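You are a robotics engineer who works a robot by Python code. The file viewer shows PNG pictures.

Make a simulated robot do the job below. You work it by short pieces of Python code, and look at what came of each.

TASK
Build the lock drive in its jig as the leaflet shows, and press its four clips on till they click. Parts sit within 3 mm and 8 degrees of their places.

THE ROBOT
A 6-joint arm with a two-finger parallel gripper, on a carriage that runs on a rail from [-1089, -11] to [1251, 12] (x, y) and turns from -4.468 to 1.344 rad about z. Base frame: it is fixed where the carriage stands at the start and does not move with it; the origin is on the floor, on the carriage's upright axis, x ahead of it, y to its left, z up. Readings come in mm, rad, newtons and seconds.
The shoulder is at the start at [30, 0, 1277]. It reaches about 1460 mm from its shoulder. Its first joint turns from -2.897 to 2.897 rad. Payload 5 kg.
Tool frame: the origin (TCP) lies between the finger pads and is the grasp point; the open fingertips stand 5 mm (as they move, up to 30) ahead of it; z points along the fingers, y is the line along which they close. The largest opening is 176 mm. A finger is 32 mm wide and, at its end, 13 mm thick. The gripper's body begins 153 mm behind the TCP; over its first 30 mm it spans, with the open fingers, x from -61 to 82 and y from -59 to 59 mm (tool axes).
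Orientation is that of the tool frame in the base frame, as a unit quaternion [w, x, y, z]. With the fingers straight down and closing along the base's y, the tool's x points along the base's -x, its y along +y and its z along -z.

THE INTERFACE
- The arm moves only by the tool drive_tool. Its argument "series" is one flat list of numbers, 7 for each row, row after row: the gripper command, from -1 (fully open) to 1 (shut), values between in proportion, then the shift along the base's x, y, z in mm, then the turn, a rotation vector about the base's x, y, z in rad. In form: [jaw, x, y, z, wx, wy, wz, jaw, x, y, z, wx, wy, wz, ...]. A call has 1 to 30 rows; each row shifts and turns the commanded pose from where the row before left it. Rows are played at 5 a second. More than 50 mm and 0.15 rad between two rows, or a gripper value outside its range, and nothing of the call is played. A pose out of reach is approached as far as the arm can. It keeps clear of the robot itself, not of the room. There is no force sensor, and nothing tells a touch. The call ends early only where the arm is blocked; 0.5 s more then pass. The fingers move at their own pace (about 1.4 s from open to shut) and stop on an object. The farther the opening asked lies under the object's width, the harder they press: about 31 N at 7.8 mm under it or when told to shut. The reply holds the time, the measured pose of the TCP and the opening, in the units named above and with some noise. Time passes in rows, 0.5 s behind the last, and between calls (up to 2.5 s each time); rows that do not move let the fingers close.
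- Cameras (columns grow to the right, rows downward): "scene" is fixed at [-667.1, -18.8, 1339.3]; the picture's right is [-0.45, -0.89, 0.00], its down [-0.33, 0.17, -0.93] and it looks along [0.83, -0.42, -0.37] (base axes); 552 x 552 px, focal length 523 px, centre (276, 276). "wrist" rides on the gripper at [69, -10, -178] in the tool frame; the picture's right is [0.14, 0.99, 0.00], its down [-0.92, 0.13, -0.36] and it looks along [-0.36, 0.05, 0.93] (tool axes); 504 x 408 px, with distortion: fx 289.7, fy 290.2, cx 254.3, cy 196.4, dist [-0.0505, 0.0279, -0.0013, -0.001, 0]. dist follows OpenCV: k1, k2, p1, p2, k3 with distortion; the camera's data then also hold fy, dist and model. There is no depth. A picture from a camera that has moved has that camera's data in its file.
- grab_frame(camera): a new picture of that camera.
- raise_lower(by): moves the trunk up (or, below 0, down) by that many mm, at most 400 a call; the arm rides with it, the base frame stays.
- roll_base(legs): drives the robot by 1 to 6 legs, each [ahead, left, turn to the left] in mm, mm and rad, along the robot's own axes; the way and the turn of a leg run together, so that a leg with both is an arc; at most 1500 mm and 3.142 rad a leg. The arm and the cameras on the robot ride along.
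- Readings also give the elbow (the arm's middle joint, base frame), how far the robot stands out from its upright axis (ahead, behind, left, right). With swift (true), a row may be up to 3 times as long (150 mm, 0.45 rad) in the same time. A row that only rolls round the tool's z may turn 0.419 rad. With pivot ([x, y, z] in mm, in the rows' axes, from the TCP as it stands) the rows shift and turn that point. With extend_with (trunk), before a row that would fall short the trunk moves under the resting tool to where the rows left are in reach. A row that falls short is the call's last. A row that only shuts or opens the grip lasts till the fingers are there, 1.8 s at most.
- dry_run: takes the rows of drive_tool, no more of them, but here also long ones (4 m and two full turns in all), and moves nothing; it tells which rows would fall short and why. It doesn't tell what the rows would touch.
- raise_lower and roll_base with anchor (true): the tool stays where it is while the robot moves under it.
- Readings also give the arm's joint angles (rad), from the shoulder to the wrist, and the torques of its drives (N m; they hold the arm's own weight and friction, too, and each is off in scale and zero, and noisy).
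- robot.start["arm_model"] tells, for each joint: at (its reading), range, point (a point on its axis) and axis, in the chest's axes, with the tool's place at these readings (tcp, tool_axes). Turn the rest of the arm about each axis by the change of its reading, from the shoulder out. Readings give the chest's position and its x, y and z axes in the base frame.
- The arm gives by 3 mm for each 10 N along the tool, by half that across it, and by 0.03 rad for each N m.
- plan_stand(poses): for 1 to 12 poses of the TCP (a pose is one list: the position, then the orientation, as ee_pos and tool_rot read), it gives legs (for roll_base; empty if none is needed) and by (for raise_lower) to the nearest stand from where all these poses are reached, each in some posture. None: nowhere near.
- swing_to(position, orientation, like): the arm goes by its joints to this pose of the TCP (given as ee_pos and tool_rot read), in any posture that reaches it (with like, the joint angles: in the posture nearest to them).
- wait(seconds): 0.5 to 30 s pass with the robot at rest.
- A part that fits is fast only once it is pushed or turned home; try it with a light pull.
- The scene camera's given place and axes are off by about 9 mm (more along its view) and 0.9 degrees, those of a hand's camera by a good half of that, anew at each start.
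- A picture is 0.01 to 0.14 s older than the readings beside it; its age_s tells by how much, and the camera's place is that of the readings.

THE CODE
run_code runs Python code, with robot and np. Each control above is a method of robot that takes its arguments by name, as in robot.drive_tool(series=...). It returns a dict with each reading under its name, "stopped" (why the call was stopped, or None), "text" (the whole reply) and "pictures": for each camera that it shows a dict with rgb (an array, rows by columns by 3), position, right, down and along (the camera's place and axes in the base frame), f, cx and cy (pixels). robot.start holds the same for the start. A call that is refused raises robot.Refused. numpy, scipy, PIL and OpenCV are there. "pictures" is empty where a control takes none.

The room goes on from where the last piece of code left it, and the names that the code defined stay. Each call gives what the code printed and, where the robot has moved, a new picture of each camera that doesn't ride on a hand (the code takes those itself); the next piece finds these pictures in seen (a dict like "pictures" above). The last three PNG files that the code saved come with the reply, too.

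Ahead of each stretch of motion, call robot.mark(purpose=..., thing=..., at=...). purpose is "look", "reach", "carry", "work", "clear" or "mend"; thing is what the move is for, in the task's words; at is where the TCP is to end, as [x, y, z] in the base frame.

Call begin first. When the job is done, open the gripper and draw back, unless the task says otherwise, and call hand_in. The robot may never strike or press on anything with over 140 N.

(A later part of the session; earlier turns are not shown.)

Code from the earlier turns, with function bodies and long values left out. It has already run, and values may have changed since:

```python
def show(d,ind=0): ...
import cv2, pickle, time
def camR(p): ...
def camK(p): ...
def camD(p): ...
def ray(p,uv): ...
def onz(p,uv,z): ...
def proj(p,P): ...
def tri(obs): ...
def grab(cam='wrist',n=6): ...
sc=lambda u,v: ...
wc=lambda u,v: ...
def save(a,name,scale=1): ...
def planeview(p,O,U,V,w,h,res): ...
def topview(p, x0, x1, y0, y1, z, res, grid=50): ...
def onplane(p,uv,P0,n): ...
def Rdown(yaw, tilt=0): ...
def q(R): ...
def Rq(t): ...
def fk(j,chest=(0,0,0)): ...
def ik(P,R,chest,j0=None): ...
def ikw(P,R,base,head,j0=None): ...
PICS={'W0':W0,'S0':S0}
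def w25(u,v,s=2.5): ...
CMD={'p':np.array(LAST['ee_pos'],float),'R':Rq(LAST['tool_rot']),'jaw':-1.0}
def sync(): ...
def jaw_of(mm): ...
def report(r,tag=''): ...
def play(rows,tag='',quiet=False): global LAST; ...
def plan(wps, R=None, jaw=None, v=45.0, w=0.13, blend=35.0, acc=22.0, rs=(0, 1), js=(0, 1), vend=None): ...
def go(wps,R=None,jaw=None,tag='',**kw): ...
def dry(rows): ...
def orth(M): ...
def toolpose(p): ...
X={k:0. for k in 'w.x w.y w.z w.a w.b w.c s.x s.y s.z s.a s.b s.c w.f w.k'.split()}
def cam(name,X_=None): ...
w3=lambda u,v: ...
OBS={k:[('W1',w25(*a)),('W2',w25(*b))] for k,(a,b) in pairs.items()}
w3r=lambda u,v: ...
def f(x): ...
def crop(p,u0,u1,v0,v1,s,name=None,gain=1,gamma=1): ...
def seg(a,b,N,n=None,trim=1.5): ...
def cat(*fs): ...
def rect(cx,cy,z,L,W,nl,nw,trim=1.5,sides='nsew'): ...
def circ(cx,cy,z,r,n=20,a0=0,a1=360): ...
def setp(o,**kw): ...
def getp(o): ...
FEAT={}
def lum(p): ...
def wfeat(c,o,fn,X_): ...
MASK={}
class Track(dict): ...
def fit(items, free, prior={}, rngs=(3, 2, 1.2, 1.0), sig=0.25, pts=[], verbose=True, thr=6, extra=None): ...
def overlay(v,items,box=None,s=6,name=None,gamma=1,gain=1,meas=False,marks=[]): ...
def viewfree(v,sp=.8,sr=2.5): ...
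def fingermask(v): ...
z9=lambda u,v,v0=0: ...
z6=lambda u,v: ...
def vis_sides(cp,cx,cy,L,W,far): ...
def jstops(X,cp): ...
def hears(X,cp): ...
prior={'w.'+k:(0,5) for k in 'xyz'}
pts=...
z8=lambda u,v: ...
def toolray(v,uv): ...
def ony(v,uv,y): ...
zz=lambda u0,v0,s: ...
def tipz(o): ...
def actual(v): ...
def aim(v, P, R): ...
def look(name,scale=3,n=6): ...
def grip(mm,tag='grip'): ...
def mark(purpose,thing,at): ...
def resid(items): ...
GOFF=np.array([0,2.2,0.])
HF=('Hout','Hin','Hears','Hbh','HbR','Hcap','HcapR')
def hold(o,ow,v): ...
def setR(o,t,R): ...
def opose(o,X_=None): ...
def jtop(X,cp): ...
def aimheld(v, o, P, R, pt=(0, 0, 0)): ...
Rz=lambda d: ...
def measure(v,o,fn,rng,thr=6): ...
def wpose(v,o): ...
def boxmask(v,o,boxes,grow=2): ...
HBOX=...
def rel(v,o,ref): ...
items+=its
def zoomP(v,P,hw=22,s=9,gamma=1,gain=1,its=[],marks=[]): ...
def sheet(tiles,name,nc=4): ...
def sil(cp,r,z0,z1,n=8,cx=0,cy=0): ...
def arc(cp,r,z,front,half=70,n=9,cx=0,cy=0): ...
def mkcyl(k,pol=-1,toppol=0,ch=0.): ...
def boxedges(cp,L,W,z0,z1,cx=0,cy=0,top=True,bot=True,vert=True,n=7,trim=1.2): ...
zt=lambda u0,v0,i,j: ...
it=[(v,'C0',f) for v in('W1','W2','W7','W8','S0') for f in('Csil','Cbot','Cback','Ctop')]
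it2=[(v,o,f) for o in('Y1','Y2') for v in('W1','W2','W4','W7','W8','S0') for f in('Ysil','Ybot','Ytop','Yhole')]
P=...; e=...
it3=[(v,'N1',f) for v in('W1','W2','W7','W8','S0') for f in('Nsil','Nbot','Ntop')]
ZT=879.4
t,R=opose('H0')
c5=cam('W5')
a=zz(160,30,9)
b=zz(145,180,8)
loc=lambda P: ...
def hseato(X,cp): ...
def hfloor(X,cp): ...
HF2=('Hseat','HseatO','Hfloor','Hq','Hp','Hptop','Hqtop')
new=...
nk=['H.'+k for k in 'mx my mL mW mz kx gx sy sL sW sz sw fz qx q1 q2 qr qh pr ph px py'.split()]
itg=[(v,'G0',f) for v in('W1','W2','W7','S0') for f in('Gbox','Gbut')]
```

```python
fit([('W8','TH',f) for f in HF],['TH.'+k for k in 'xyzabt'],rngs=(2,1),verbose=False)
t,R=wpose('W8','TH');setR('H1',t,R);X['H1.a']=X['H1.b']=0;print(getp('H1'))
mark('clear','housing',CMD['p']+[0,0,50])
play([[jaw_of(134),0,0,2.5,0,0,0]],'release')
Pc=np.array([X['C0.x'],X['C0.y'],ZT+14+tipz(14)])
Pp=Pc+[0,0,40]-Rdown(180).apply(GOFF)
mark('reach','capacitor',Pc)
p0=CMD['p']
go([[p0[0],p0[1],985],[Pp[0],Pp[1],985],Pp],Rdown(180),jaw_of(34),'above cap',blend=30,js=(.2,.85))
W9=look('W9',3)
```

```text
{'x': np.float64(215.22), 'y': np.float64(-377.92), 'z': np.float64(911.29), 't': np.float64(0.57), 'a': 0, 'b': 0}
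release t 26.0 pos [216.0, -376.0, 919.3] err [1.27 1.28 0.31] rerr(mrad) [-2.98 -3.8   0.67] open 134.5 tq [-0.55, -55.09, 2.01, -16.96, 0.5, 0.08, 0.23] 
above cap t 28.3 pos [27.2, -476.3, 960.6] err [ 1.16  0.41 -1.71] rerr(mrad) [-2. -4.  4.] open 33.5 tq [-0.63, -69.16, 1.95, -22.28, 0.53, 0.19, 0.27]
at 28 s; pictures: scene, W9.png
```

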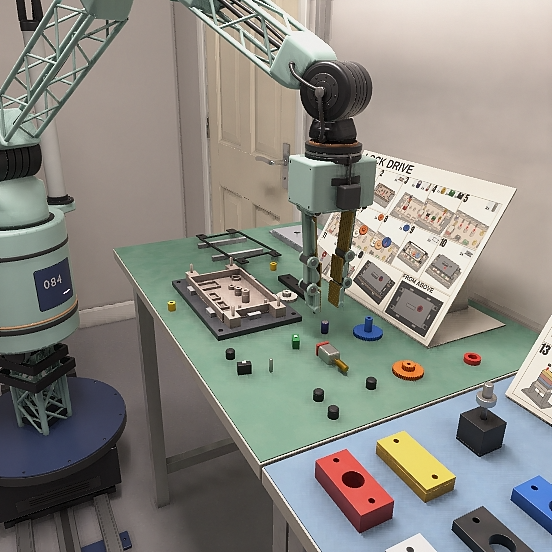

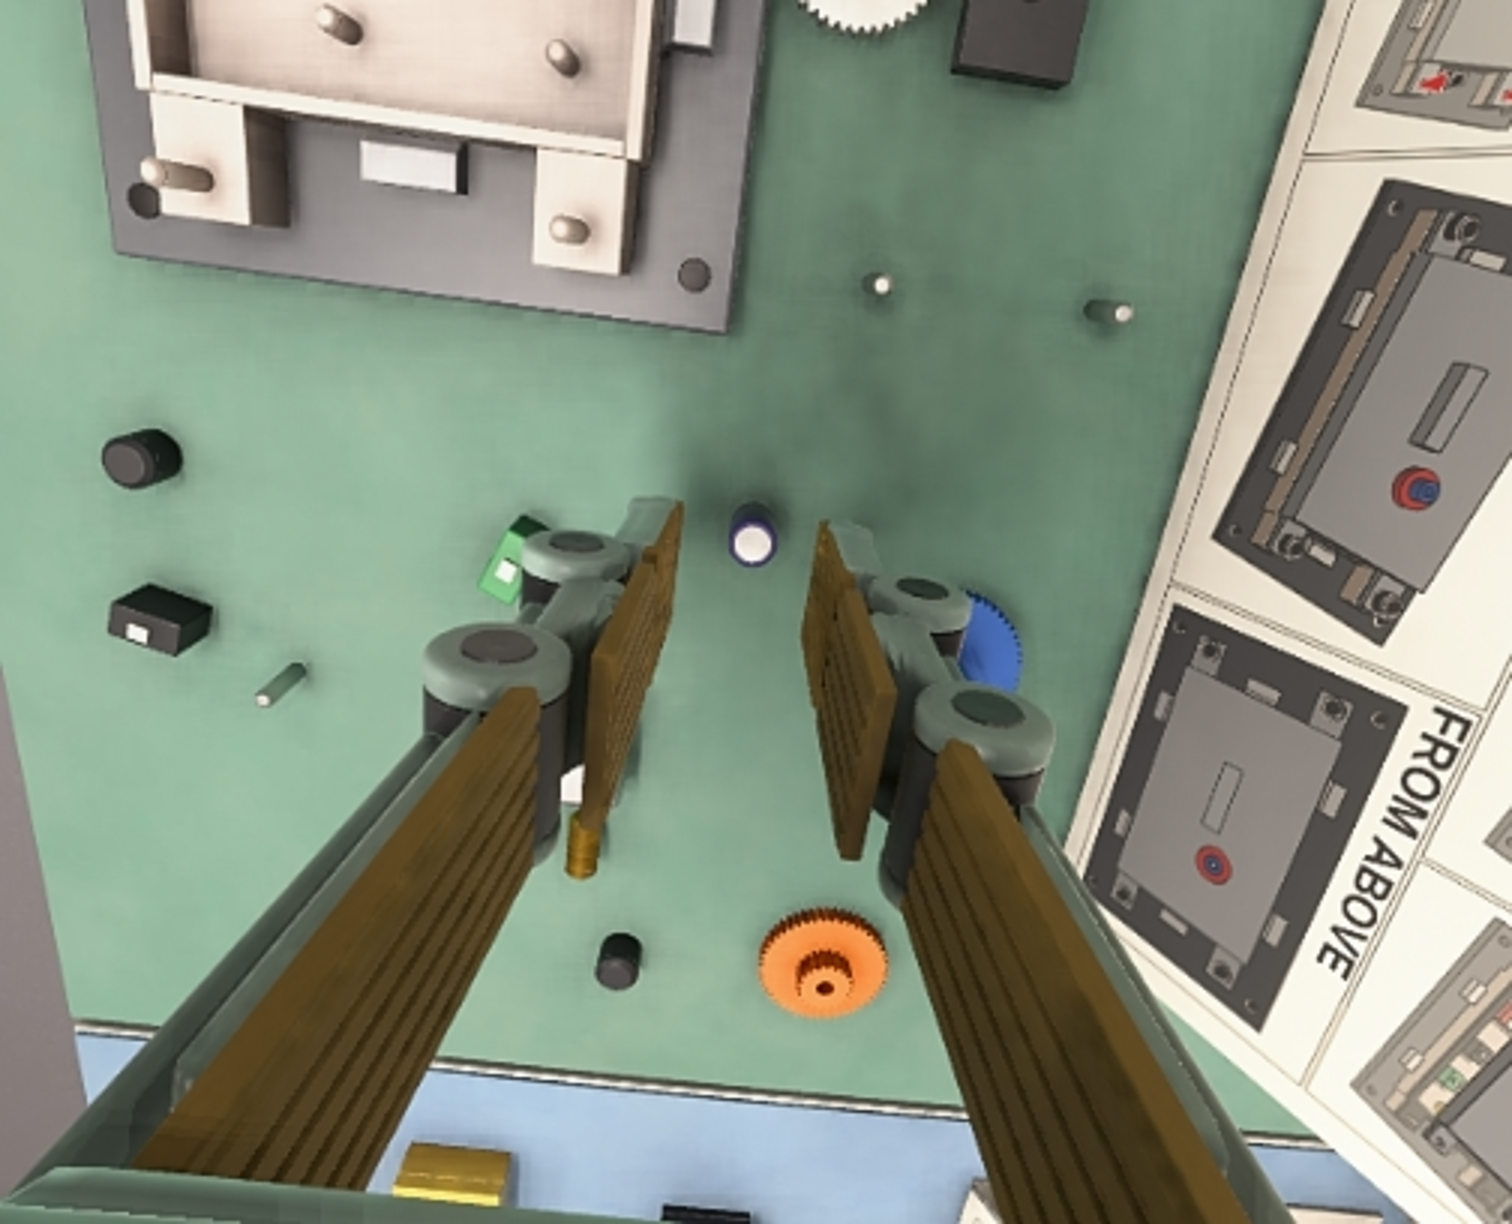

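```python
def fingermask(v):
    p=PICS[v];c=cam(v);o=p['r']['opening'] if 'r' in p else 175.8;tz=tipz(o);m=np.zeros(p['img'].shape[:2],np.uint8)
    for s_ in(-1,1):
        secs=[(tz+1,17,o/2-.8,o/2+14),(tz-35,17,o/2-.8,o/2+17),(tz-42,22,o/2-1,o/2+27),(tz-62,22,o/2-1,o/2+27),(tz-92,18,o/2-1,o/2+22),(tz-95,24,o/2-1,o/2+30),(tz-118,24,o/2*.85,o/2+32),(-153,18,max(8,o*.2),55+o*.1)]
        for a_,b_ in zip(secs[:-1],secs[1:]):
            P=np.array([[x*hw,GOFF[1]+s_*y,z] for z,hw,y0,y1 in(a_,b_) for x in(-1,1) for y in(y0,y1)])@c['Rt'].T+c['t']
            cc=(P-c['position'])@camR(c);uv=cc[:,:2]/cc[:,2:]*c['f']+[c['cx'],c['cy']]
            near=np.linalg.norm(cc[:,:2]/cc[:,2:],axis=1)<1.2;uv[near]=proj(c,P[near])
            cv2.fillConvexPoly(m,cv2.convexHull(np.clip(uv,-3000,3000).round().astype(np.int32)),1)
    m=cv2.dilate(m,np.ones((3,3)));m[387:]=1;MASK[v]=m>0
for v in ['W0','W1','W2','W3','W4','W5','W6','W7','W8','W9']: fingermask(v)
save(np.concatenate([PICS[v]['img']*(1-.5*MASK[v][...,None]) for v in('W9','W7')],1),'c2.png',1.7)
def locate(v,its,rngs=(5,3,2,1,1),verbose=False,sp=1.2,sr=3):
    pr=viewfree(v,sp,sr);return fit(its,list(pr),pr,rngs=rngs,verbose=verbose)
JF=('Jtop','Jholes','Jstops');HF=('Hout','Hin','Hears','Hbh','HbR','Hcap','HcapR')
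CF=('Csil','Cbot','Cback','Ctop');NF=('Nsil','Nbot','Ntop');YF=('Ysil','Ybot','Ytop','Yhole')
MASK[('W9','J')]=boxmask('W9','H1',HBOX)
i9=[('W9','J',f) for f in JF]+[('W9','H1',f) for f in HF+HF2]+[('W9','C0',f) for f in CF]+[('W9','N1','Ntop'),('W9','B','Btop')]
locate('W9',i9,verbose=True)
c9=cam('W9');cs=cam('S0');c1=cam('W1');c7=cam('W7')
T={}
T['L1']=tri([(c9,w3(128,460)),(c7,w3(411,1047)),(cs,sc(441,881))]);T['L2']=tri([(c9,w3(617,970)),(cs,sc(1006,997))]);T['L3']=tri([(c1,w25(170,666)),(cs,sc(795,1043))]);T['L4']=tri([(c1,w25(138,692)),(cs,sc(854,1112))])
T['N2']=tri([(c9,w3(1123,313)),(cs,sc(888,664))]);T['N3']=tri([(c9,w3(263,699)),(cs,sc(603,917))]);T['K']=tri([(c9,w3(136,633)),(c7,w3(407,1171)),(cs,sc(497,928))])
T['GO']=tri([(c9,w3(825,988)),(cs,sc(1155,936)),(cam('W2'),w25(223,972))]);T['GB']=tri([(cam(v),uv) for v,uv in OBS['blue']]);T['GW']=tri([(cam('W2'),z6(698,1292)),(cam('W4'),w3(1001,1179)),(cs,sc(667,647))])
for k,v in T.items(): print(k,*v)
print([onz(c9,w3(*uv),ZT+16.8) for uv in[(110,603),(180,627),(176,656),(108,631)]])
crop(W9,195,305,150,230,14,'c1.png',gain=1.3);
```

```text
n 369 mad px 0.323 W9.x=0.69(0.07) W9.y=-0.36(0.05) W9.z=-1.28(0.12) W9.a=3.35(0.65) W9.b=8.78(1.02) W9.c=2.13(0.27)
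L1 [  22.12 -293.96  893.09] [array([0.1, 0.2]), array([0.2, 0. ]), array([-0.2, -0. ])]
L2 [-148.19 -453.14  892.58] [array([0.1, 0.1]), array([-0.1,  0. ])]
L3 [-139.97 -364.92  893.74] [array([0.1, 0.3]), array([-0.5,  0.2])]
L4 [-183.27 -362.39  893.53] [array([0.1, 0.3]), array([-0.5,  0.2])]
N2 [ 104.37 -567.13  901.89] [array([-0.2, -0.1]), array([ 0.1, -0. ])]
N3 [ -46.09 -334.71  902.79] [array([-0., -0.]), array([0., 0.])]
K [ -30.76 -295.62  900.06] [array([0.7, 0.2]), array([0. , 0.1]), array([-0.4, -0.1])]
GO [-141.99 -530.32  894.94] [array([ 0. , -0.6]), array([ 0.4, -0.2]), array([-0.4, -0.1])]
GB [ -12.3  -546.3   912.13] [array([-0. , -0.5]), array([0. , 0.7]), array([0.1, 0.1])]
GW [ 183.23 -484.59  894.85] [array([-0.1, -0. ]), array([0.3, 0. ]), array([-0.1,  0. ])]
[array([ -23.57, -285.21,  896.2 ]), array([ -28.51, -306.35,  896.2 ]), array([ -38.94, -304.08,  896.2 ]), array([ -33.39, -283.38,  896.2 ])]
at 28 s; pictures: c2.png, c1.png
```

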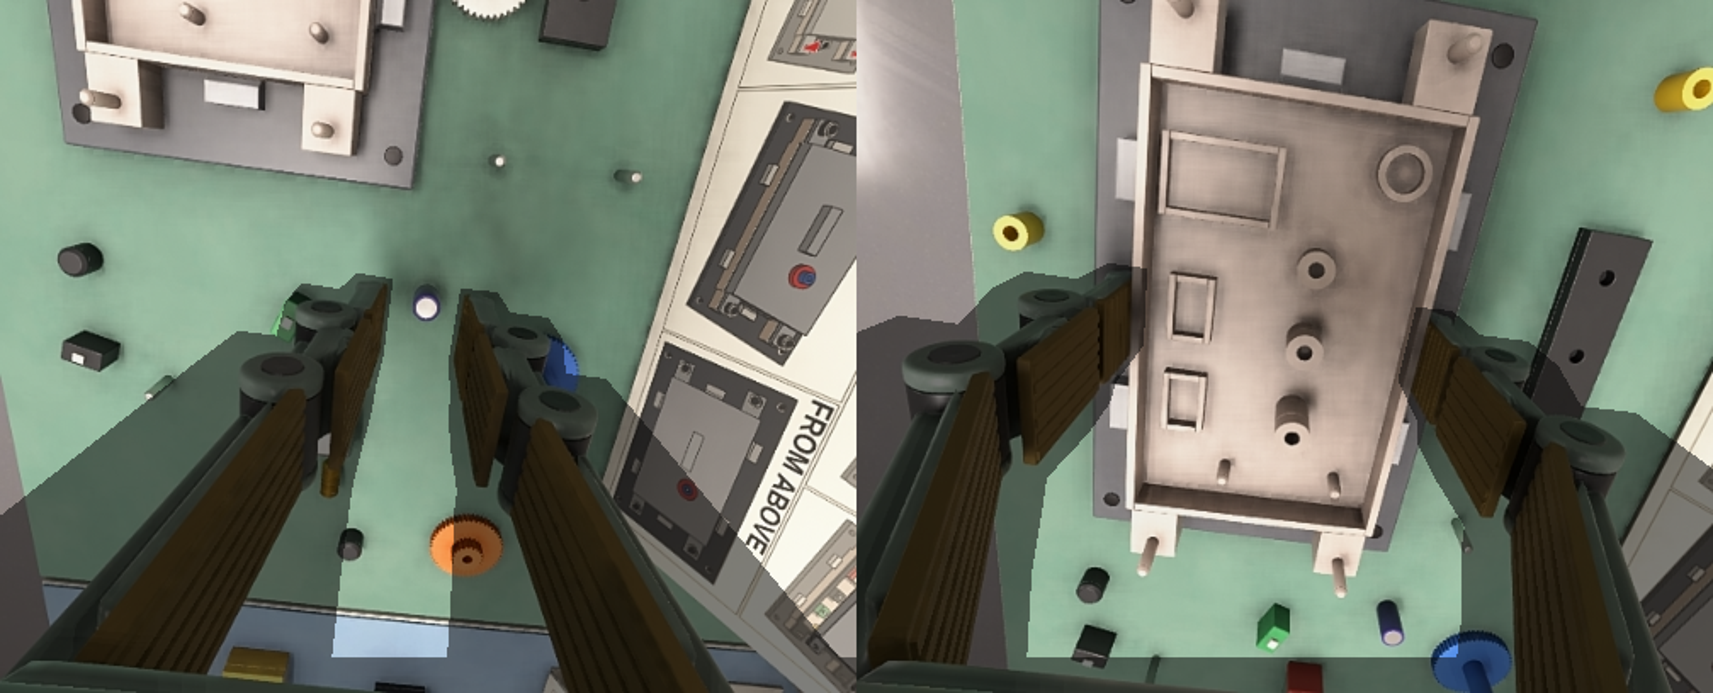

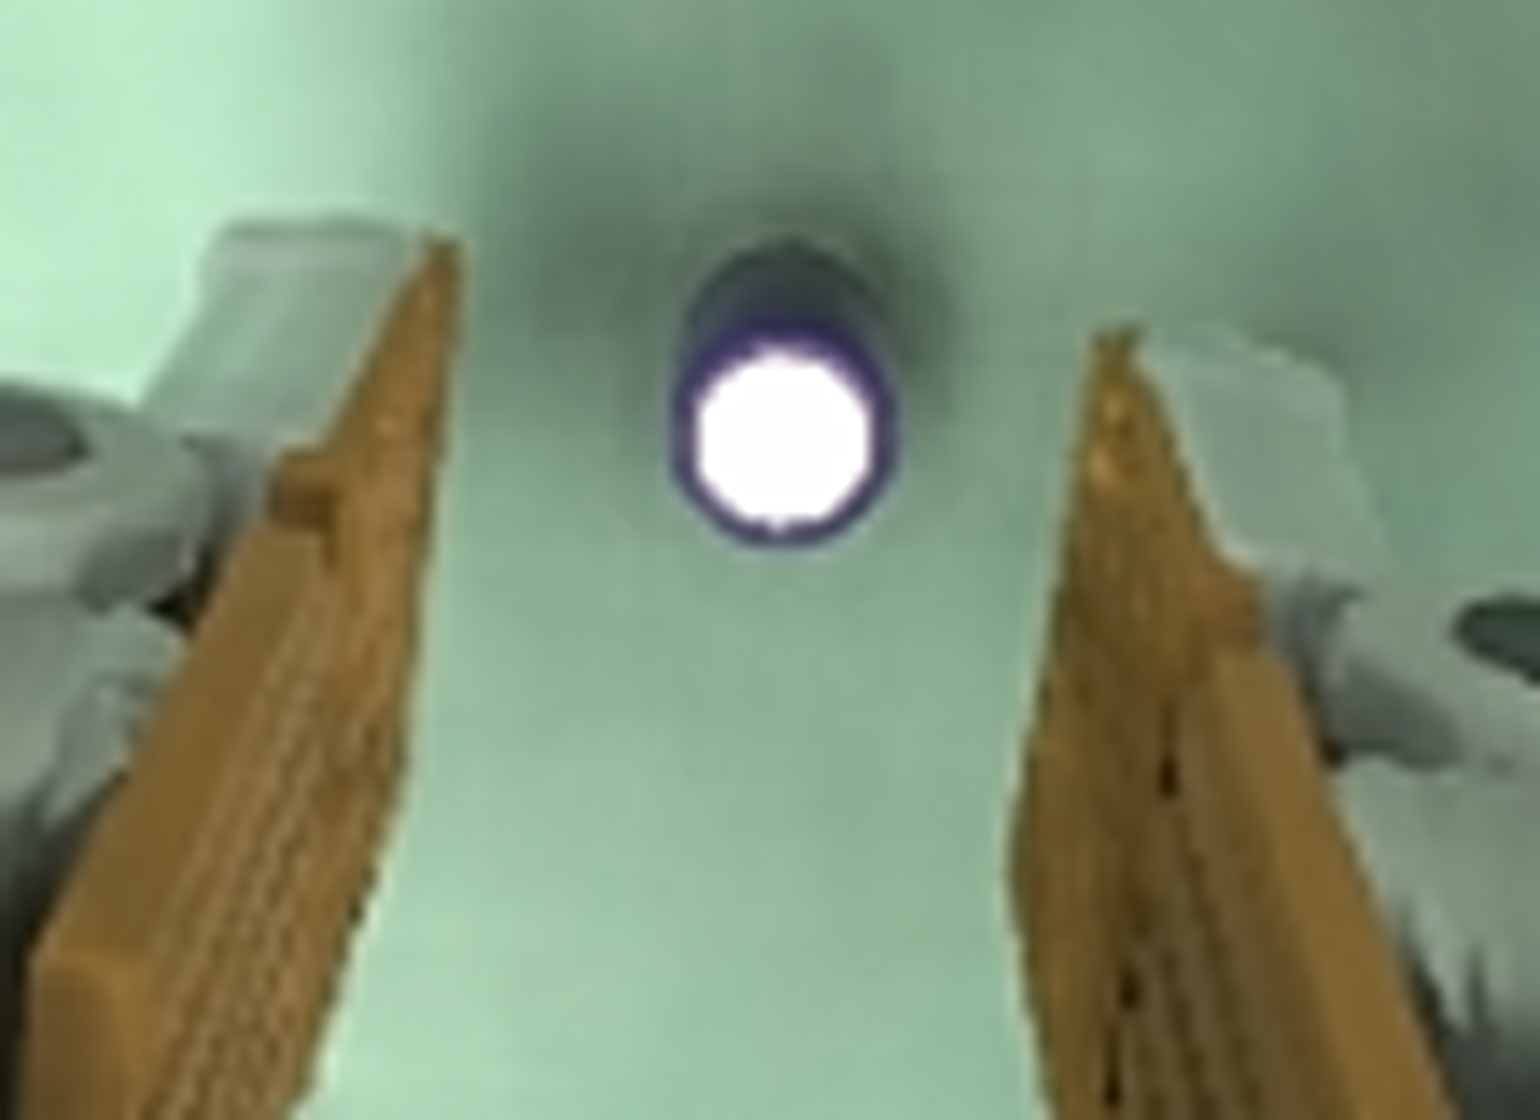

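```python
def fingermask(v):
    p=PICS[v];c=cam(v);o=p['r']['opening'] if 'r' in p else 175.8;tz=tipz(o);m=np.zeros(p['img'].shape[:2],np.uint8)
    for s_ in(-1,1):
        secs=[(tz+1,16.5,o/2-.5,o/2+13.5),(tz-32,16.5,o/2-.5,o/2+15),(tz-40,18,o/2+1,o/2+24),(tz-56,18,o/2+1,o/2+24),(tz-88,16,o/2+1,o/2+16),(tz-92,19,o/2+5,o/2+28),(tz-112,19,o/2*.85+6,o/2+24),(-153,16,max(14,o*.2),36+o*.18)]
        for a_,b_ in zip(secs[:-1],secs[1:]):
            P=np.array([[x*hw,GOFF[1]+s_*y,z] for z,hw,y0,y1 in(a_,b_) for x in(-1,1) for y in(y0,y1)])@c['Rt'].T+c['t']
            cc=(P-c['position'])@camR(c);uv=cc[:,:2]/cc[:,2:]*c['f']+[c['cx'],c['cy']]
            near=np.linalg.norm(cc[:,:2]/cc[:,2:],axis=1)<1.2;uv[near]=proj(c,P[near])
            cv2.fillConvexPoly(m,cv2.convexHull(np.clip(uv,-3000,3000).round().astype(np.int32)),1)
    m=cv2.dilate(m,np.ones((3,3)));m[387:]=1;MASK[v]=m>0
GOFF=np.array([0,2.4,0.])
for v in ['W0','W1','W2','W3','W4','W5','W6','W7','W8','W9']: fingermask(v)
save(np.concatenate([PICS[v]['img']*(1-.5*MASK[v][...,None]) for v in('W9','W7')],1),'c2.png',1.7)
def onx(v,uv,x):
    o,d=toolray(v,uv);return o+d*(x-o[0])/d[0]
a=zz(195,150,14);print(onx('W9',a(463,236),15.8),onx('W9',a(1097,328),15.8),onx('W9',a(1008,850),-15.8),onx('W9',a(408,770),-15.8),tipz(33.5))
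a=zz(90,150,9);b=zz(330-70,175,9);print(onx('W4',a(492,104),15.8),onx('W4',a(494,488),-15.8),onx('W4',b(835,134),15.8),onx('W4',b(737,488),-15.8),tipz(146.9))
for k in('L1','L2','L3','L4','N2','N3'): setp(k,x=T[k][0][0],y=T[k][0][1],z=ZT)
setp('K0',x=-31,y=-295,z=ZT,t=77.5)
setp('L',r=7.5,h=14,rt=6.3);mkcyl('L',-1,-1,1.)
FEAT['Lbot']=(lambda X,cp:arc(cp,X['L.r'],0,True),-1)
LF=('Lsil','Lbot','Lback');GF=('Gbox','Gbut')
setp('GO',x=-142,y=-530.3,z=ZT);setp('GB',x=-12.3,y=-546.3,z=ZT);setp('GW',x=183.2,y=-484.6,z=ZT)
setp('O',h=15.5,ri=3.3);setp('U',h=32.7,ri=3.3);setp('V',h=15.5,ri=3.3)
for k in 'OUV': mkcyl(k)
small=[(v,o,f) for o,F,vs in[('C0',CF,'W1 W2 W7 W8 W9 S0'),('Y1',YF,'W1 W2 W4 W7 W8 S0'),('Y2',YF,'W1 W2 W7 S0'),('N1',NF,'W1 W2 W7 W8 S0'),('N1',('Ntop',),'W9'),('N2',NF,'W1 W2 W3 W9 S0'),('N3',NF,'W7 W9 S0'),('G0',GF,'W1 W2 W7 W8 S0'),('K0',GF,'W7 W9 S0'),('L1',LF,'W7 W8 W9 S0'),('L2',LF,'W1 W2 W9 S0'),('L3',LF,'W1 W2 S0'),('L4',LF,'W1 S0'),('GO',('Ohole',),'W1 W2 W9 S0'),('GB',('Uhole',),'W1 W2 S0'),('GW',('Vhole',),'W1 W2 W4 S0')] for v in vs.split() for f in F]
SM='C0 Y1 Y2 N1 N2 N3 G0 K0 L1 L2 L3 L4 GO GB GW'.split()
X['ZT']=ZT
for o in SM: X[o+'.z']=ZT
fr=[o+'.'+k for o in SM for k in 'xy']+['G0.t','K0.t','C.r','C.h','C.rt','Y.r','Y.h','Y.rt','Y.ri','N.r','N.h','N.rt','G.L','G.W','G.h','G.bl','G.bh','L.r','L.h','O.h','O.ri','U.h','U.ri','V.h','V.ri']
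fit(small,fr,{k:(X[k],3) for k in fr},rngs=(2,1.5,1))
items+=[i for i in i9 if i[1] in('J','H1','B')]+small+new[:-7]+[(v,'TH',f) for v in('W7','W8') for f in()]
prior.update(viewfree('W9'));prior.update({k:(X[k],3) for k in fr+nk+['H1.x','H1.y','H1.z','H1.t']+[o+'.z' for o in SM]})
pts=[p for p in pts if p[1] in('PLL','PLR','PTL','PTR','Pg1','Pg3')]
flat=lambda X:[(X[o+'.z']-X['ZT'])/.05 for o in SM]+[(X['H0.z']-X['ZT']-X['H.h'])/.05]
X['H.h']=20.;prior['H.h']=(20,1);prior['ZT']=(ZT,5)
t0=time.time()
fit(items,list(prior),prior,pts=pts,rngs=(1.5,1,1),extra=flat,verbose=('w.','s.','J.x','J.y','J.z','J.t','H0','H1','H.h','W9','ZT','C','N','L','G','Y','K','O','U','V'));print(time.time()-t0)
X0=dict(X)
pr2=dict(prior);pr2.update({'w.f':(0,3),'w.k':(0,10)})
fit(items,list(pr2),pr2,pts=pts,rngs=(1,1),extra=flat,verbose=('w.','J.x','J.y','J.z','H0','W9','ZT'))
X1=dict(X);X.update(X0)
```

```text
[ 15.8  -14.78  29.52] [15.8  19.25 28.96] [-15.8   19.59  31.49] [-15.8  -14.54  31.42] 29.87741236135426
[ 15.8  -70.85  13.44] [-15.8  -70.28  13.14] [15.8  76.12 15.2 ] [-15.8   76.14  15.07] 15.568320656654237
n 2403 mad px 0.281 C0.x=25.79(0.05) C0.y=-479.02(0.03) Y1.x=234.42(0.03) Y1.y=-257.08(0.03) Y2.x=337.68(0.03) Y2.y=-530.92(0.05) N1.x=101.48(0.04) N1.y=-502.37(0.04) N2.x=104.07(0.04) N2.y=-567.07(0.05) N3.x=-46.45(0.07) N3.y=-334.65(0.06) G0.x=6.19(0.06) G0.y=-408.06(0.04) K0.x=-30.73(0.05) K0.y=-295.40(0.04) L1.x=21.09(0.05) L1.y=-293.46(0.04) L2.x=-149.87(0.08) L2.y=-452.35(0.05) L3.x=-140.92(0.11) L3.y=-365.02(0.07) L4.x=-184.21(0.13) L4.y=-362.53(0.09) GO.x=-142.48(0.14) GO.y=-529.95(0.12) GB.x=-12.45(0.14) GB.y=-546.27(0.13) GW.x=183.56(0.12) GW.y=-484.56(0.12) G0.t=-24.10(0.30) K0.t=75.88(0.42) C.r=6.74(0.03) C.h=21.09(0.08) C.rt=5.29(0.04) Y.r=7.36(0.02) Y.h=16.06(0.06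) Y.rt=7.48(0.03) Y.ri=3.17(0.03) N.r=2.89(0.02) N.h=23.20(0.06) N.rt=1.68(0.02) G.L=21.16(0.07) G.W=11.28(0.07) G.h=17.37(0.05) G.bl=5.64(0.11) G.bh=3.14(0.08) L.r=7.66(0.02) L.h=14.90(0.06) O.h=15.89(0.12) O.ri=3.04(0.08) U.h=33.07(0.12) U.ri=2.94(0.09) V.h=16.12(0.16) V.ri=2.70(0.08)
n 7227 mad px 0.156 w.x=4.72(0.43) w.y=5.00(0.41) w.z=-1.51(0.64) w.a=1.01(0.89) w.b=8.95(0.91) w.c=-3.85(1.28) s.x=-9.72(1.05) s.y=1.08(1.16) s.z=0.97(0.73) s.a=-3.58(0.38) s.b=19.11(0.28) s.c=-2.92(1.05) J.x=215.34(0.36) J.y=-377.64(0.35) J.z=890.20(0.56) J.t=0.66(0.06) H0.x=492.93(0.39) H0.y=-323.37(0.37) H0.z=899.21(0.56) H0.t=1.76(0.06) W9.x=0.01(0.37) W9.y=-0.27(0.38) W9.z=-0.47(0.30) W9.a=0.53(1.03) W9.b=0.29(1.03) W9.c=0.91(0.88) C0.x=25.51(0.45) C0.y=-479.16(0.47) Y1.x=234.63(0.37) Y1.y=-257.47(0.36) Y2.x=337.62(0.39) Y2.y=-531.25(0.37) N1.x=101.25(0.42) N1.y=-502.59(0.43) N2.x=103.95(0.44) N2.y=-567.59(0.45) N3.x=-46.35(0.48) N3.y=-334.72(0.51) G0.x=6.40(0.45) G0.y=-408.20(0.47) K0.x=-30.48(0.48) K0.y=-295.57(0.50) L1.x=21.22(0.45) L1.y=-293.42(0.46) L2.x=-149.47(0.56) L2.y=-452.77(0.60) L3.x=-140.16(0.55) L3.y=-365.61(0.59) L4.x=-183.91(0.59) L4.y=-363.10(0.63) GO.x=-142.39(0.59) GO.y=-530.02(0.61) GB.x=-12.18(0.51) GB.y=-546.71(0.53) GW.x=183.68(0.40) GW.y=-484.88(0.40) G0.t=-23.41(0.28) K0.t=76.54(0.37) C.r=6.86(0.03) C.h=20.86(0.09) C.rt=5.31(0.04) Y.r=7.40(0.03) Y.h=15.92(0.07) Y.rt=7.50(0.02) Y.ri=3.22(0.03) N.r=2.94(0.02) N.h=22.70(0.07) N.rt=1.72(0.02) G.L=21.47(0.06) G.W=11.41(0.07) G.h=16.97(0.06) G.bl=5.85(0.10) G.bh=3.11(0.08) L.r=7.82(0.02) L.h=13.91(0.08) O.h=15.41(0.14) O.ri=2.96(0.07) U.h=32.74(0.15) U.ri=2.96(0.09) V.h=15.91(0.18) V.ri=2.69(0.08) H1.x=215.03(0.36) H1.y=-377.63(0.36) H1.z=911.46(0.58) H1.t=0.53(0.06) C0.z=879.77(0.56) Y1.z=879.67(0.56) Y2.z=879.63(0.56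) N1.z=879.68(0.56) N2.z=879.66(0.56) N3.z=879.69(0.56) G0.z=879.62(0.56) K0.z=879.72(0.56) L1.z=879.61(0.56) L2.z=879.62(0.56) L3.z=879.66(0.56) L4.z=879.67(0.56) GO.z=879.67(0.56) GB.z=879.67(0.56) GW.z=879.67(0.56) H.h=19.55(0.11) ZT=879.67(0.56)
26.769006490707397
n 7229 mad px 0.156 w.x=4.99(0.44) w.y=5.08(0.41) w.z=-2.06(0.67) w.a=1.30(0.90) w.b=8.66(0.92) w.c=-3.75(1.28) J.x=215.34(0.36) J.y=-377.65(0.35) J.z=890.24(0.56) H0.x=492.90(0.39) H0.y=-323.41(0.37) H0.z=899.28(0.56) H0.t=1.75(0.06) W9.x=0.01(0.37) W9.y=-0.22(0.38) W9.z=-0.60(0.31) W9.a=0.54(1.04) W9.b=0.04(1.05) W9.c=1.04(0.88) ZT=879.69(0.56) w.f=0.61(0.22) w.k=0.52(0.37)
at 28 s; pictures: c2.png
```

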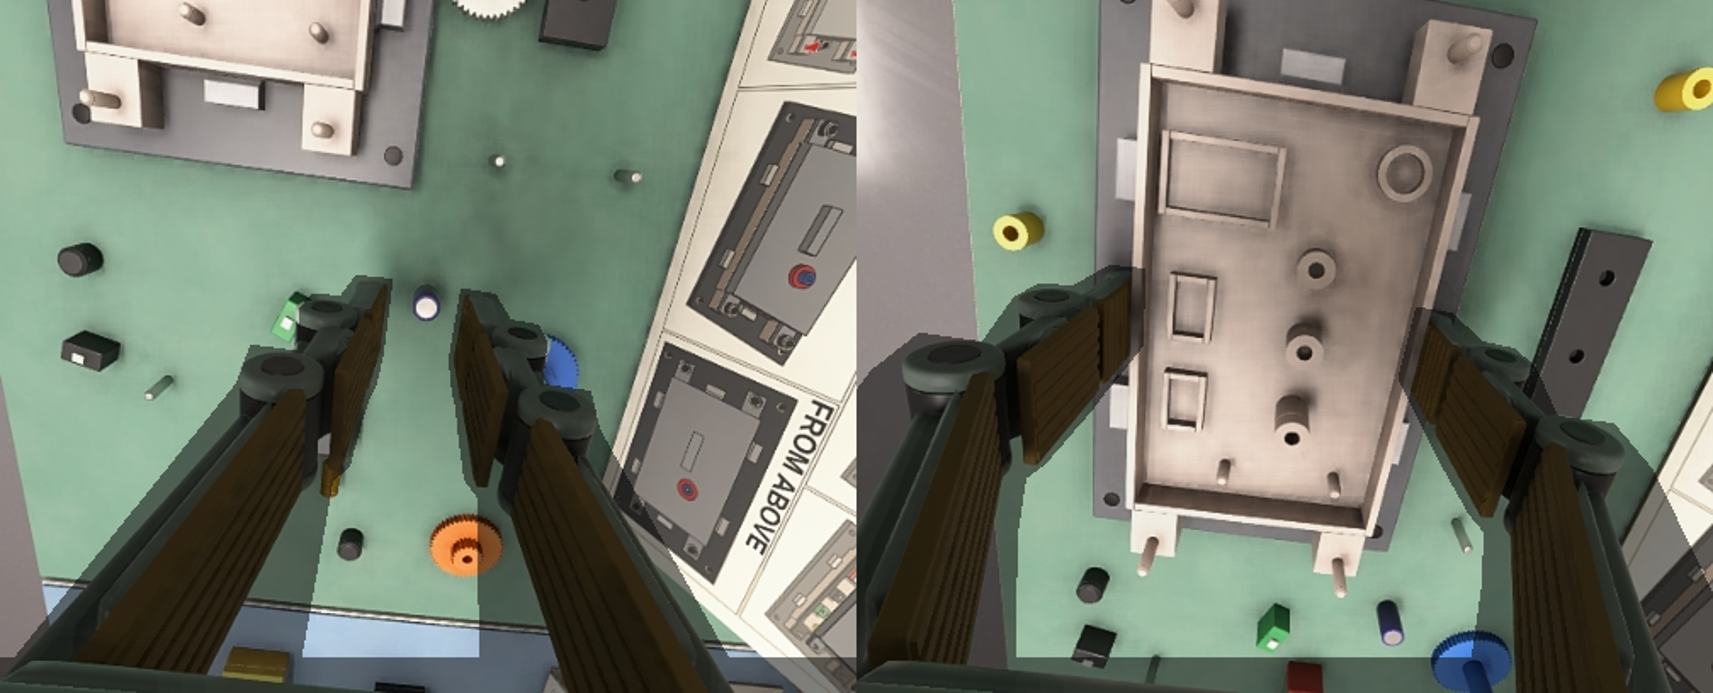

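```python
ZT=X['ZT']
fit([('W7','TH',f) for f in HF],['TH.'+k for k in 'xyzabt'],rngs=(2,1))
a=zz(195,150,14);print(onx('W9',a(463,236),15.8),onx('W9',a(1097,328),15.8),onx('W9',a(1008,850),-15.8),onx('W9',a(408,770),-15.8))
GOFF=np.array([0,X['TH.y'],0.])
Pc=np.array([X['C0.x'],X['C0.y'],ZT+14+tipz(14)])
P,R=aim('W9',Pc,Rdown(180));print(P,actual('W9')[0],CMD['p'])
go([P+[0,0,15],P],R,jaw_of(26),'down',v=16,acc=9,rs=(0,.6),js=(0,.7),blend=10)
W10=look('W10',0)
def world_items(v,objs):
    D={'J':JF,'H1':HF+HF2,'B':('Btop','Bholes'),'C0':CF,'Y1':YF,'Y2':YF,'N1':NF,'N2':NF,'N3':NF,'G0':GF,'K0':GF,'L1':LF,'L2':LF,'L3':LF,'L4':LF,'GO':('Ohole',),'GB':('Uhole',),'GW':('Vhole',)}
    MASK[(v,'J')]=boxmask(v,'H1',HBOX)
    return [(v,o,f) for o in objs for f in D[o]]
ONTAB=['J','H1','B']+SM
it=world_items('W10',ONTAB);locate('W10',it,verbose=True)
print(actual('W10')[0]-Pc,(actual('W10')[1]*Rdown(180).inv()).as_rotvec()*1000)
overlay('W10',it,box=(0,504,0,408),s=3,name='o1.png');
```

```text
n 438 mad px 0.138 TH.x=-1.14(0.02) TH.y=2.20(0.02) TH.z=8.92(0.03) TH.a=0.07(0.06) TH.b=0.04(0.02) TH.t=0.02(0.01)
[ 15.8  -14.98  29.6 ] [15.8  19.03 29.06] [-15.8   19.4   31.59] [-15.8  -14.71  31.53]
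[  23.09 -479.01  922.19] [  28.46 -476.87  962.71] [  26.04 -476.71  962.31]
down t 29.8 pos [23.9, -479.2, 921.9] err [ 0.81 -0.19 -0.29] rerr(mrad) [ 0.48 -2.18 -2.6 ] open 26.8 tq [-0.75, -71.23, 1.7, -21.22, 0.51, -0.04, 0.23] 
n 539 mad px 0.198 W10.x=1.06(0.02) W10.y=0.22(0.02) W10.z=0.13(0.05) W10.a=-0.38(0.35) W10.b=0.39(0.34) W10.c=-1.56(0.11)
[ 0.96 -0.05  0.01] [ 1.34  5.75 -5.3 ]
at 30 s; pictures: scene, o1.png
```

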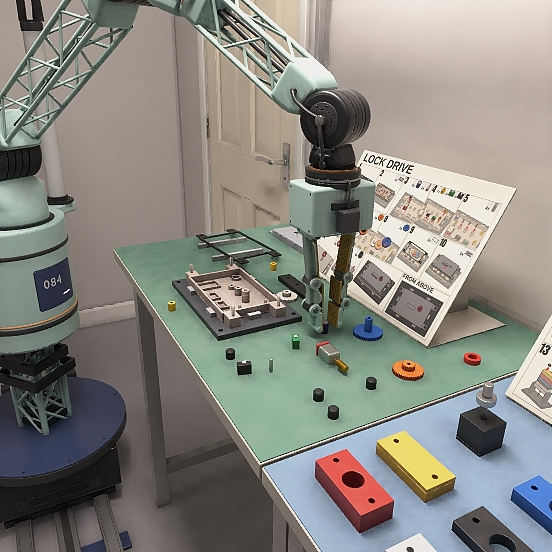

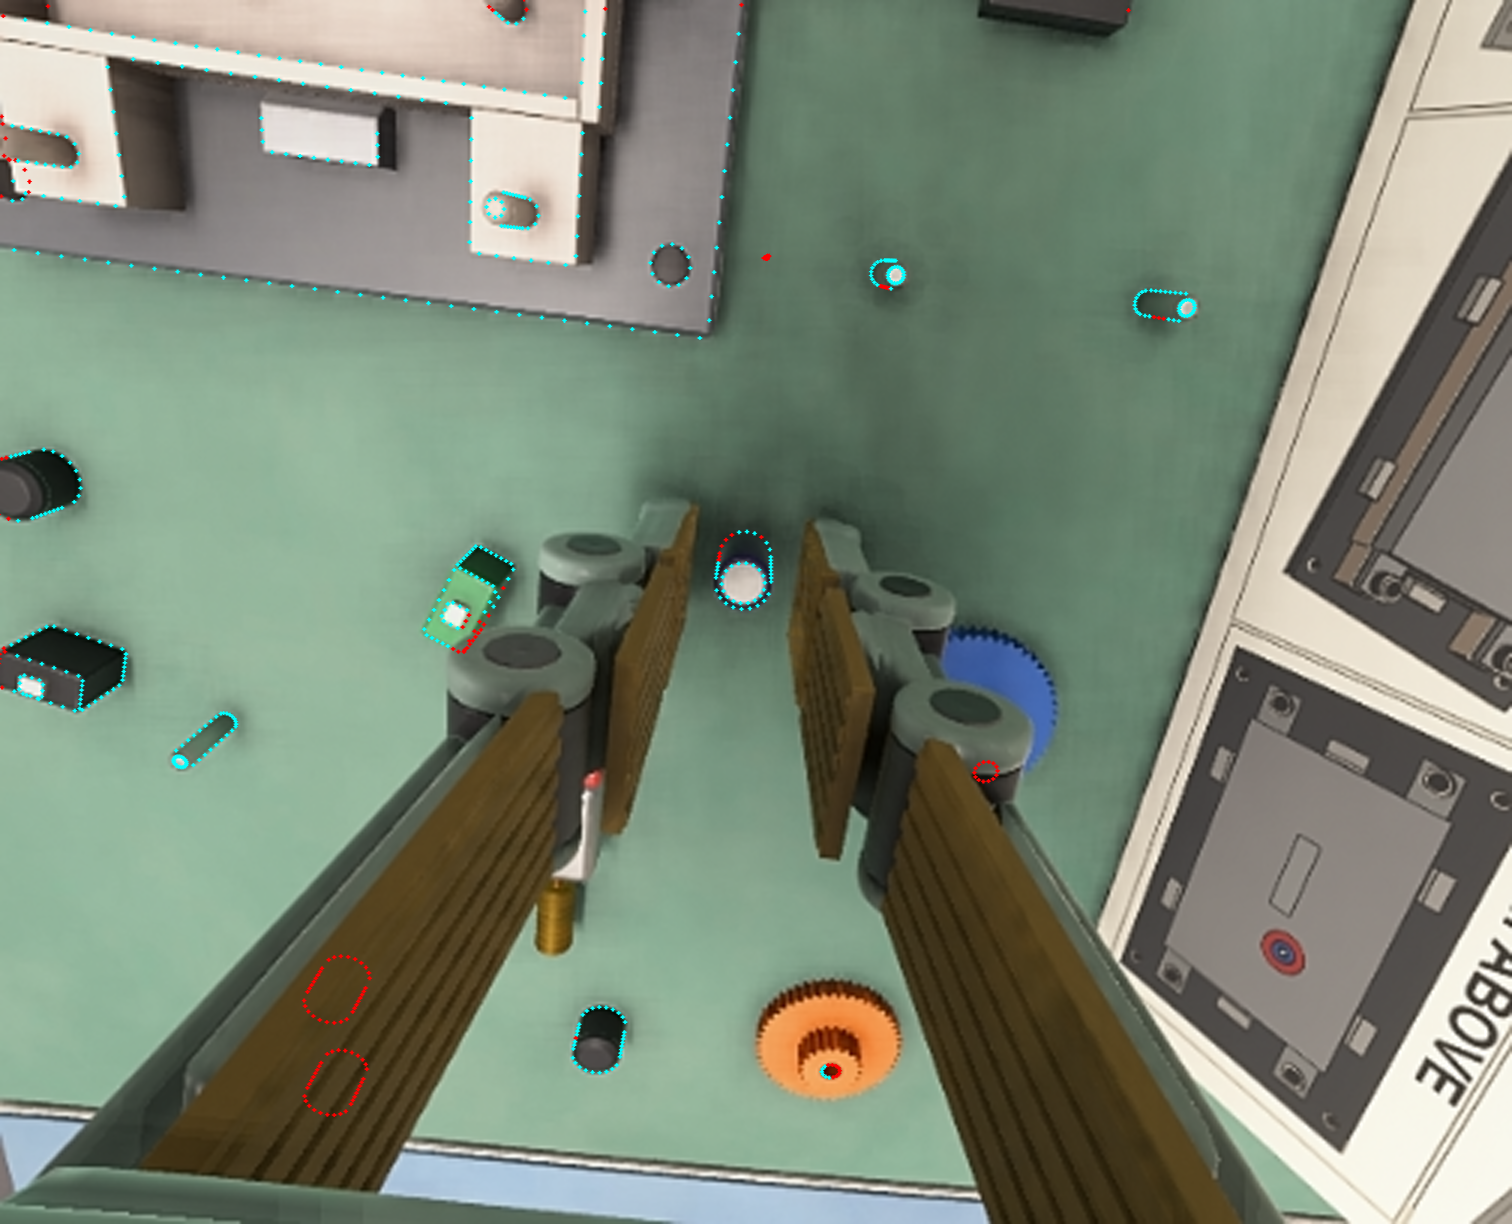

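```python
grip(5)
W11=look('W11',0)
ONTAB.remove('C0')
it=world_items('W11',ONTAB);locate('W11',it,verbose=True)
hold('TC','C0','W11');print(getp('TC'))
MASK[('W11','TC')]=MASK['W11']&False
def fitheld(v,o,F,free,sig={},rngs=(2,1.5,1,1),thr=5,verbose=True,nomask=True):
    keep=MASK[v]
    if nomask: MASK[v]=keep&False
    pr={o+'.'+k:(X.get(o+'.'+k,0),sig.get(k,3)) for k in free}
    for k in pr: X.setdefault(k,0.)
    it=[(v,o,f) for f in F]
    try: fit(it,list(pr),pr,rngs=rngs,thr=thr,verbose=verbose);a=zoomP(v,wpose(v,o)[0]+[0,0,10],24,14,its=it,gamma=.7)
    finally: MASK[v]=keep
    return a
a=fitheld('W11','TC',('Ctop','Cbot','Cback'),'xy')
sheet([a,zoomP('W11',wpose('W11','TC')[0]+[0,0,10],24,14,gamma=.7)],'c1.png',2)
```

```text
grip t 30.5 pos [23.9, -479.2, 922.0] err [ 0.81 -0.19 -0.19] rerr(mrad) [ 0.48 -2.18 -2.6 ] open 13.9 tq [-0.71, -71.05, 1.96, -21.4, 0.36, 0.03, 0.28] 
n 486 mad px 0.193 W11.x=0.97(0.02) W11.y=0.26(0.02) W11.z=0.22(0.05) W11.a=-0.55(0.43) W11.b=0.41(0.44) W11.c=-1.80(0.12)
{'x': np.float64(-0.7), 'y': np.float64(2.21), 'z': np.float64(43.01), 'a': np.float64(-0.06), 'b': np.float64(-0.34), 't': np.float64(0.31)}
n 28 mad px 0.104 TC.x=-0.80(0.05) TC.y=2.24(0.06)
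at 31 s; pictures: scene, c1.png
```

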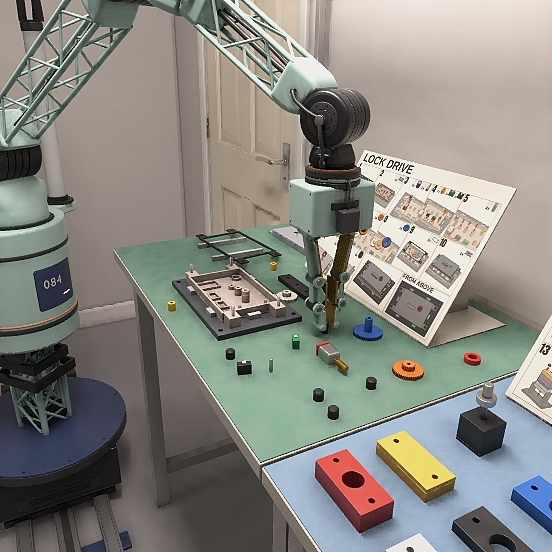

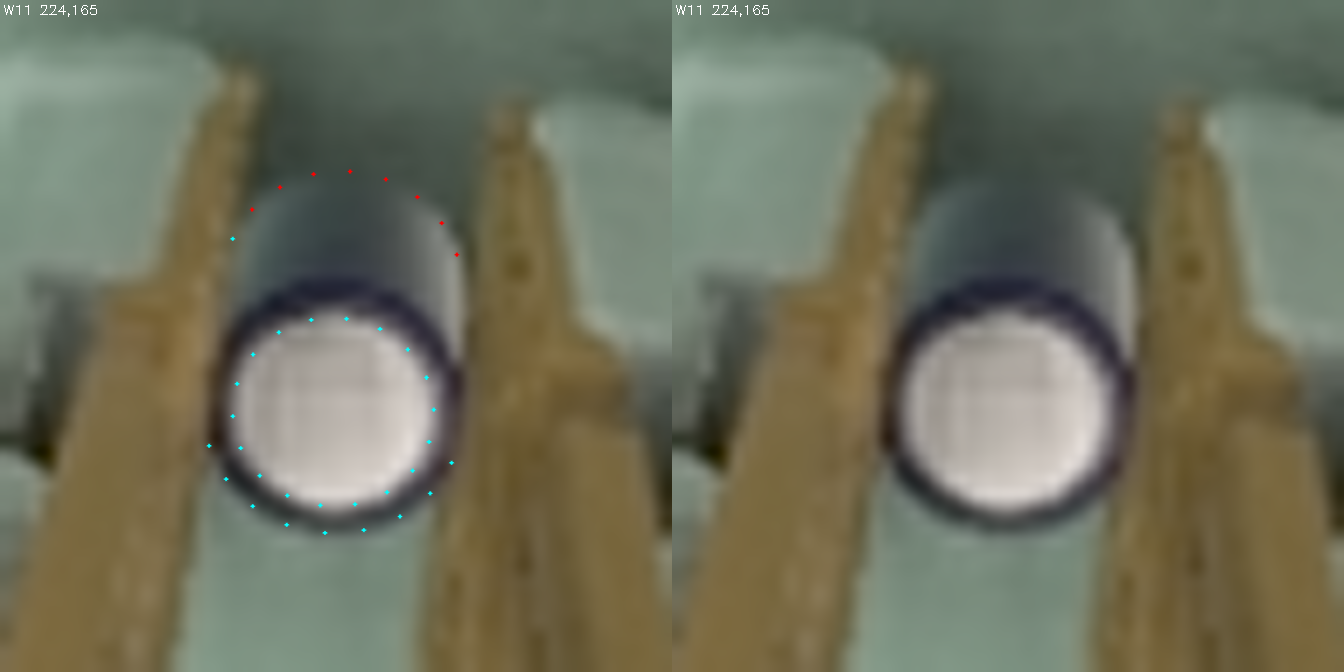

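```python
def Hp(x,y,z):
    t,R=opose('H1');return t+R@np.array([x,y,z],float)
def heldR(v,o,yaw):
    # upright turn of the held thing that goes with the tool yaw
    t,Ro=opose(o);M=Rdown(yaw).as_matrix()@Ro;return Rz(np.degrees(np.arctan2(M[1,0],M[0,0])))
def carry(v,o,Pt,Rt,zsafe,tag='carry',thing=None,final=None,rs=(.15,.8),via=[]):
    P,R=aimheld(v,o,Pt,Rt);p0=CMD['p'];zs=P[2]+zsafe-Pt[2]
    if thing: mark('carry',thing,P if final is None else P+[0,0,final])
    go([[p0[0],p0[1],zs]]+[[a,b,zs] for a,b in via]+[[P[0],P[1],zs],P],R,None,tag,blend=22,v=42,acc=15,rs=rs)
def hlocate(v,skip=(),objs=('H1','J'),held=None,hb=None,show=True,rngs=(4,2.5,1.5,1,1),masks=[]):
    it=[i for i in world_items(v,objs) if i[2] not in skip]
    m=MASK[v]&False
    for o,bx in PLACED+masks: m|=boxmask(v,o,bx,1)
    if held: m|=boxmask(v,held,hb,1)
    MASK[(v,'H1')]=m;MASK[(v,'J')]|=m
    for o in objs:
        if o not in('H1','J') and held: MASK[(v,o)]=boxmask(v,held,hb,1)
    sd=locate(v,it,rngs,verbose=True)
    if show: overlay(v,it,box=(0,504,0,408),s=3,name='o1.png')
    return it
PLACED=[]
carry('W11','TC',Hp(X['H.cx'],X['H.cy'],-6.5),heldR('W11','TC',180),947,thing='capacitor',final=-6.5)
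W12=look('W12',0)
a=fitheld('W12','TC',('Ctop','Cback'),'xy')
it=hlocate('W12',held='TC',hb=[(-7,7,-7,7,0,21)],objs=('H1','J','B','Y1','Y2'))
print(rel('W12','TC','H1'))
sheet([a,zoomP('W12',wpose('W12','TC')[0]+[0,0,10],24,14,gamma=.7,its=[('W12','TC',f) for f in CF]+[('W12','H1','Hcap')])],'c1.png',2)
```

```text
carry t 33.5 pos [286.3, -415.0, 946.3] err [ 1.25  1.81 -1.07] rerr(mrad) [-3.51  1.81 -2.04] open 13.9 tq [-1.19, -51.31, 1.88, -16.95, 0.32, 0.04, 0.3] 
n 27 mad px 0.071 TC.x=-0.82(0.05) TC.y=2.28(0.05)
n 735 mad px 0.284 W12.x=1.31(0.02) W12.y=-0.10(0.03) W12.z=1.23(0.04) W12.a=1.29(0.34) W12.b=-0.76(0.32) W12.c=1.42(0.15)
(array([ 71.99, -39.27,  -8.17]), array([-0.05, -0.  , -0.09]))
at 34 s; pictures: scene, o1.png, c1.png
```

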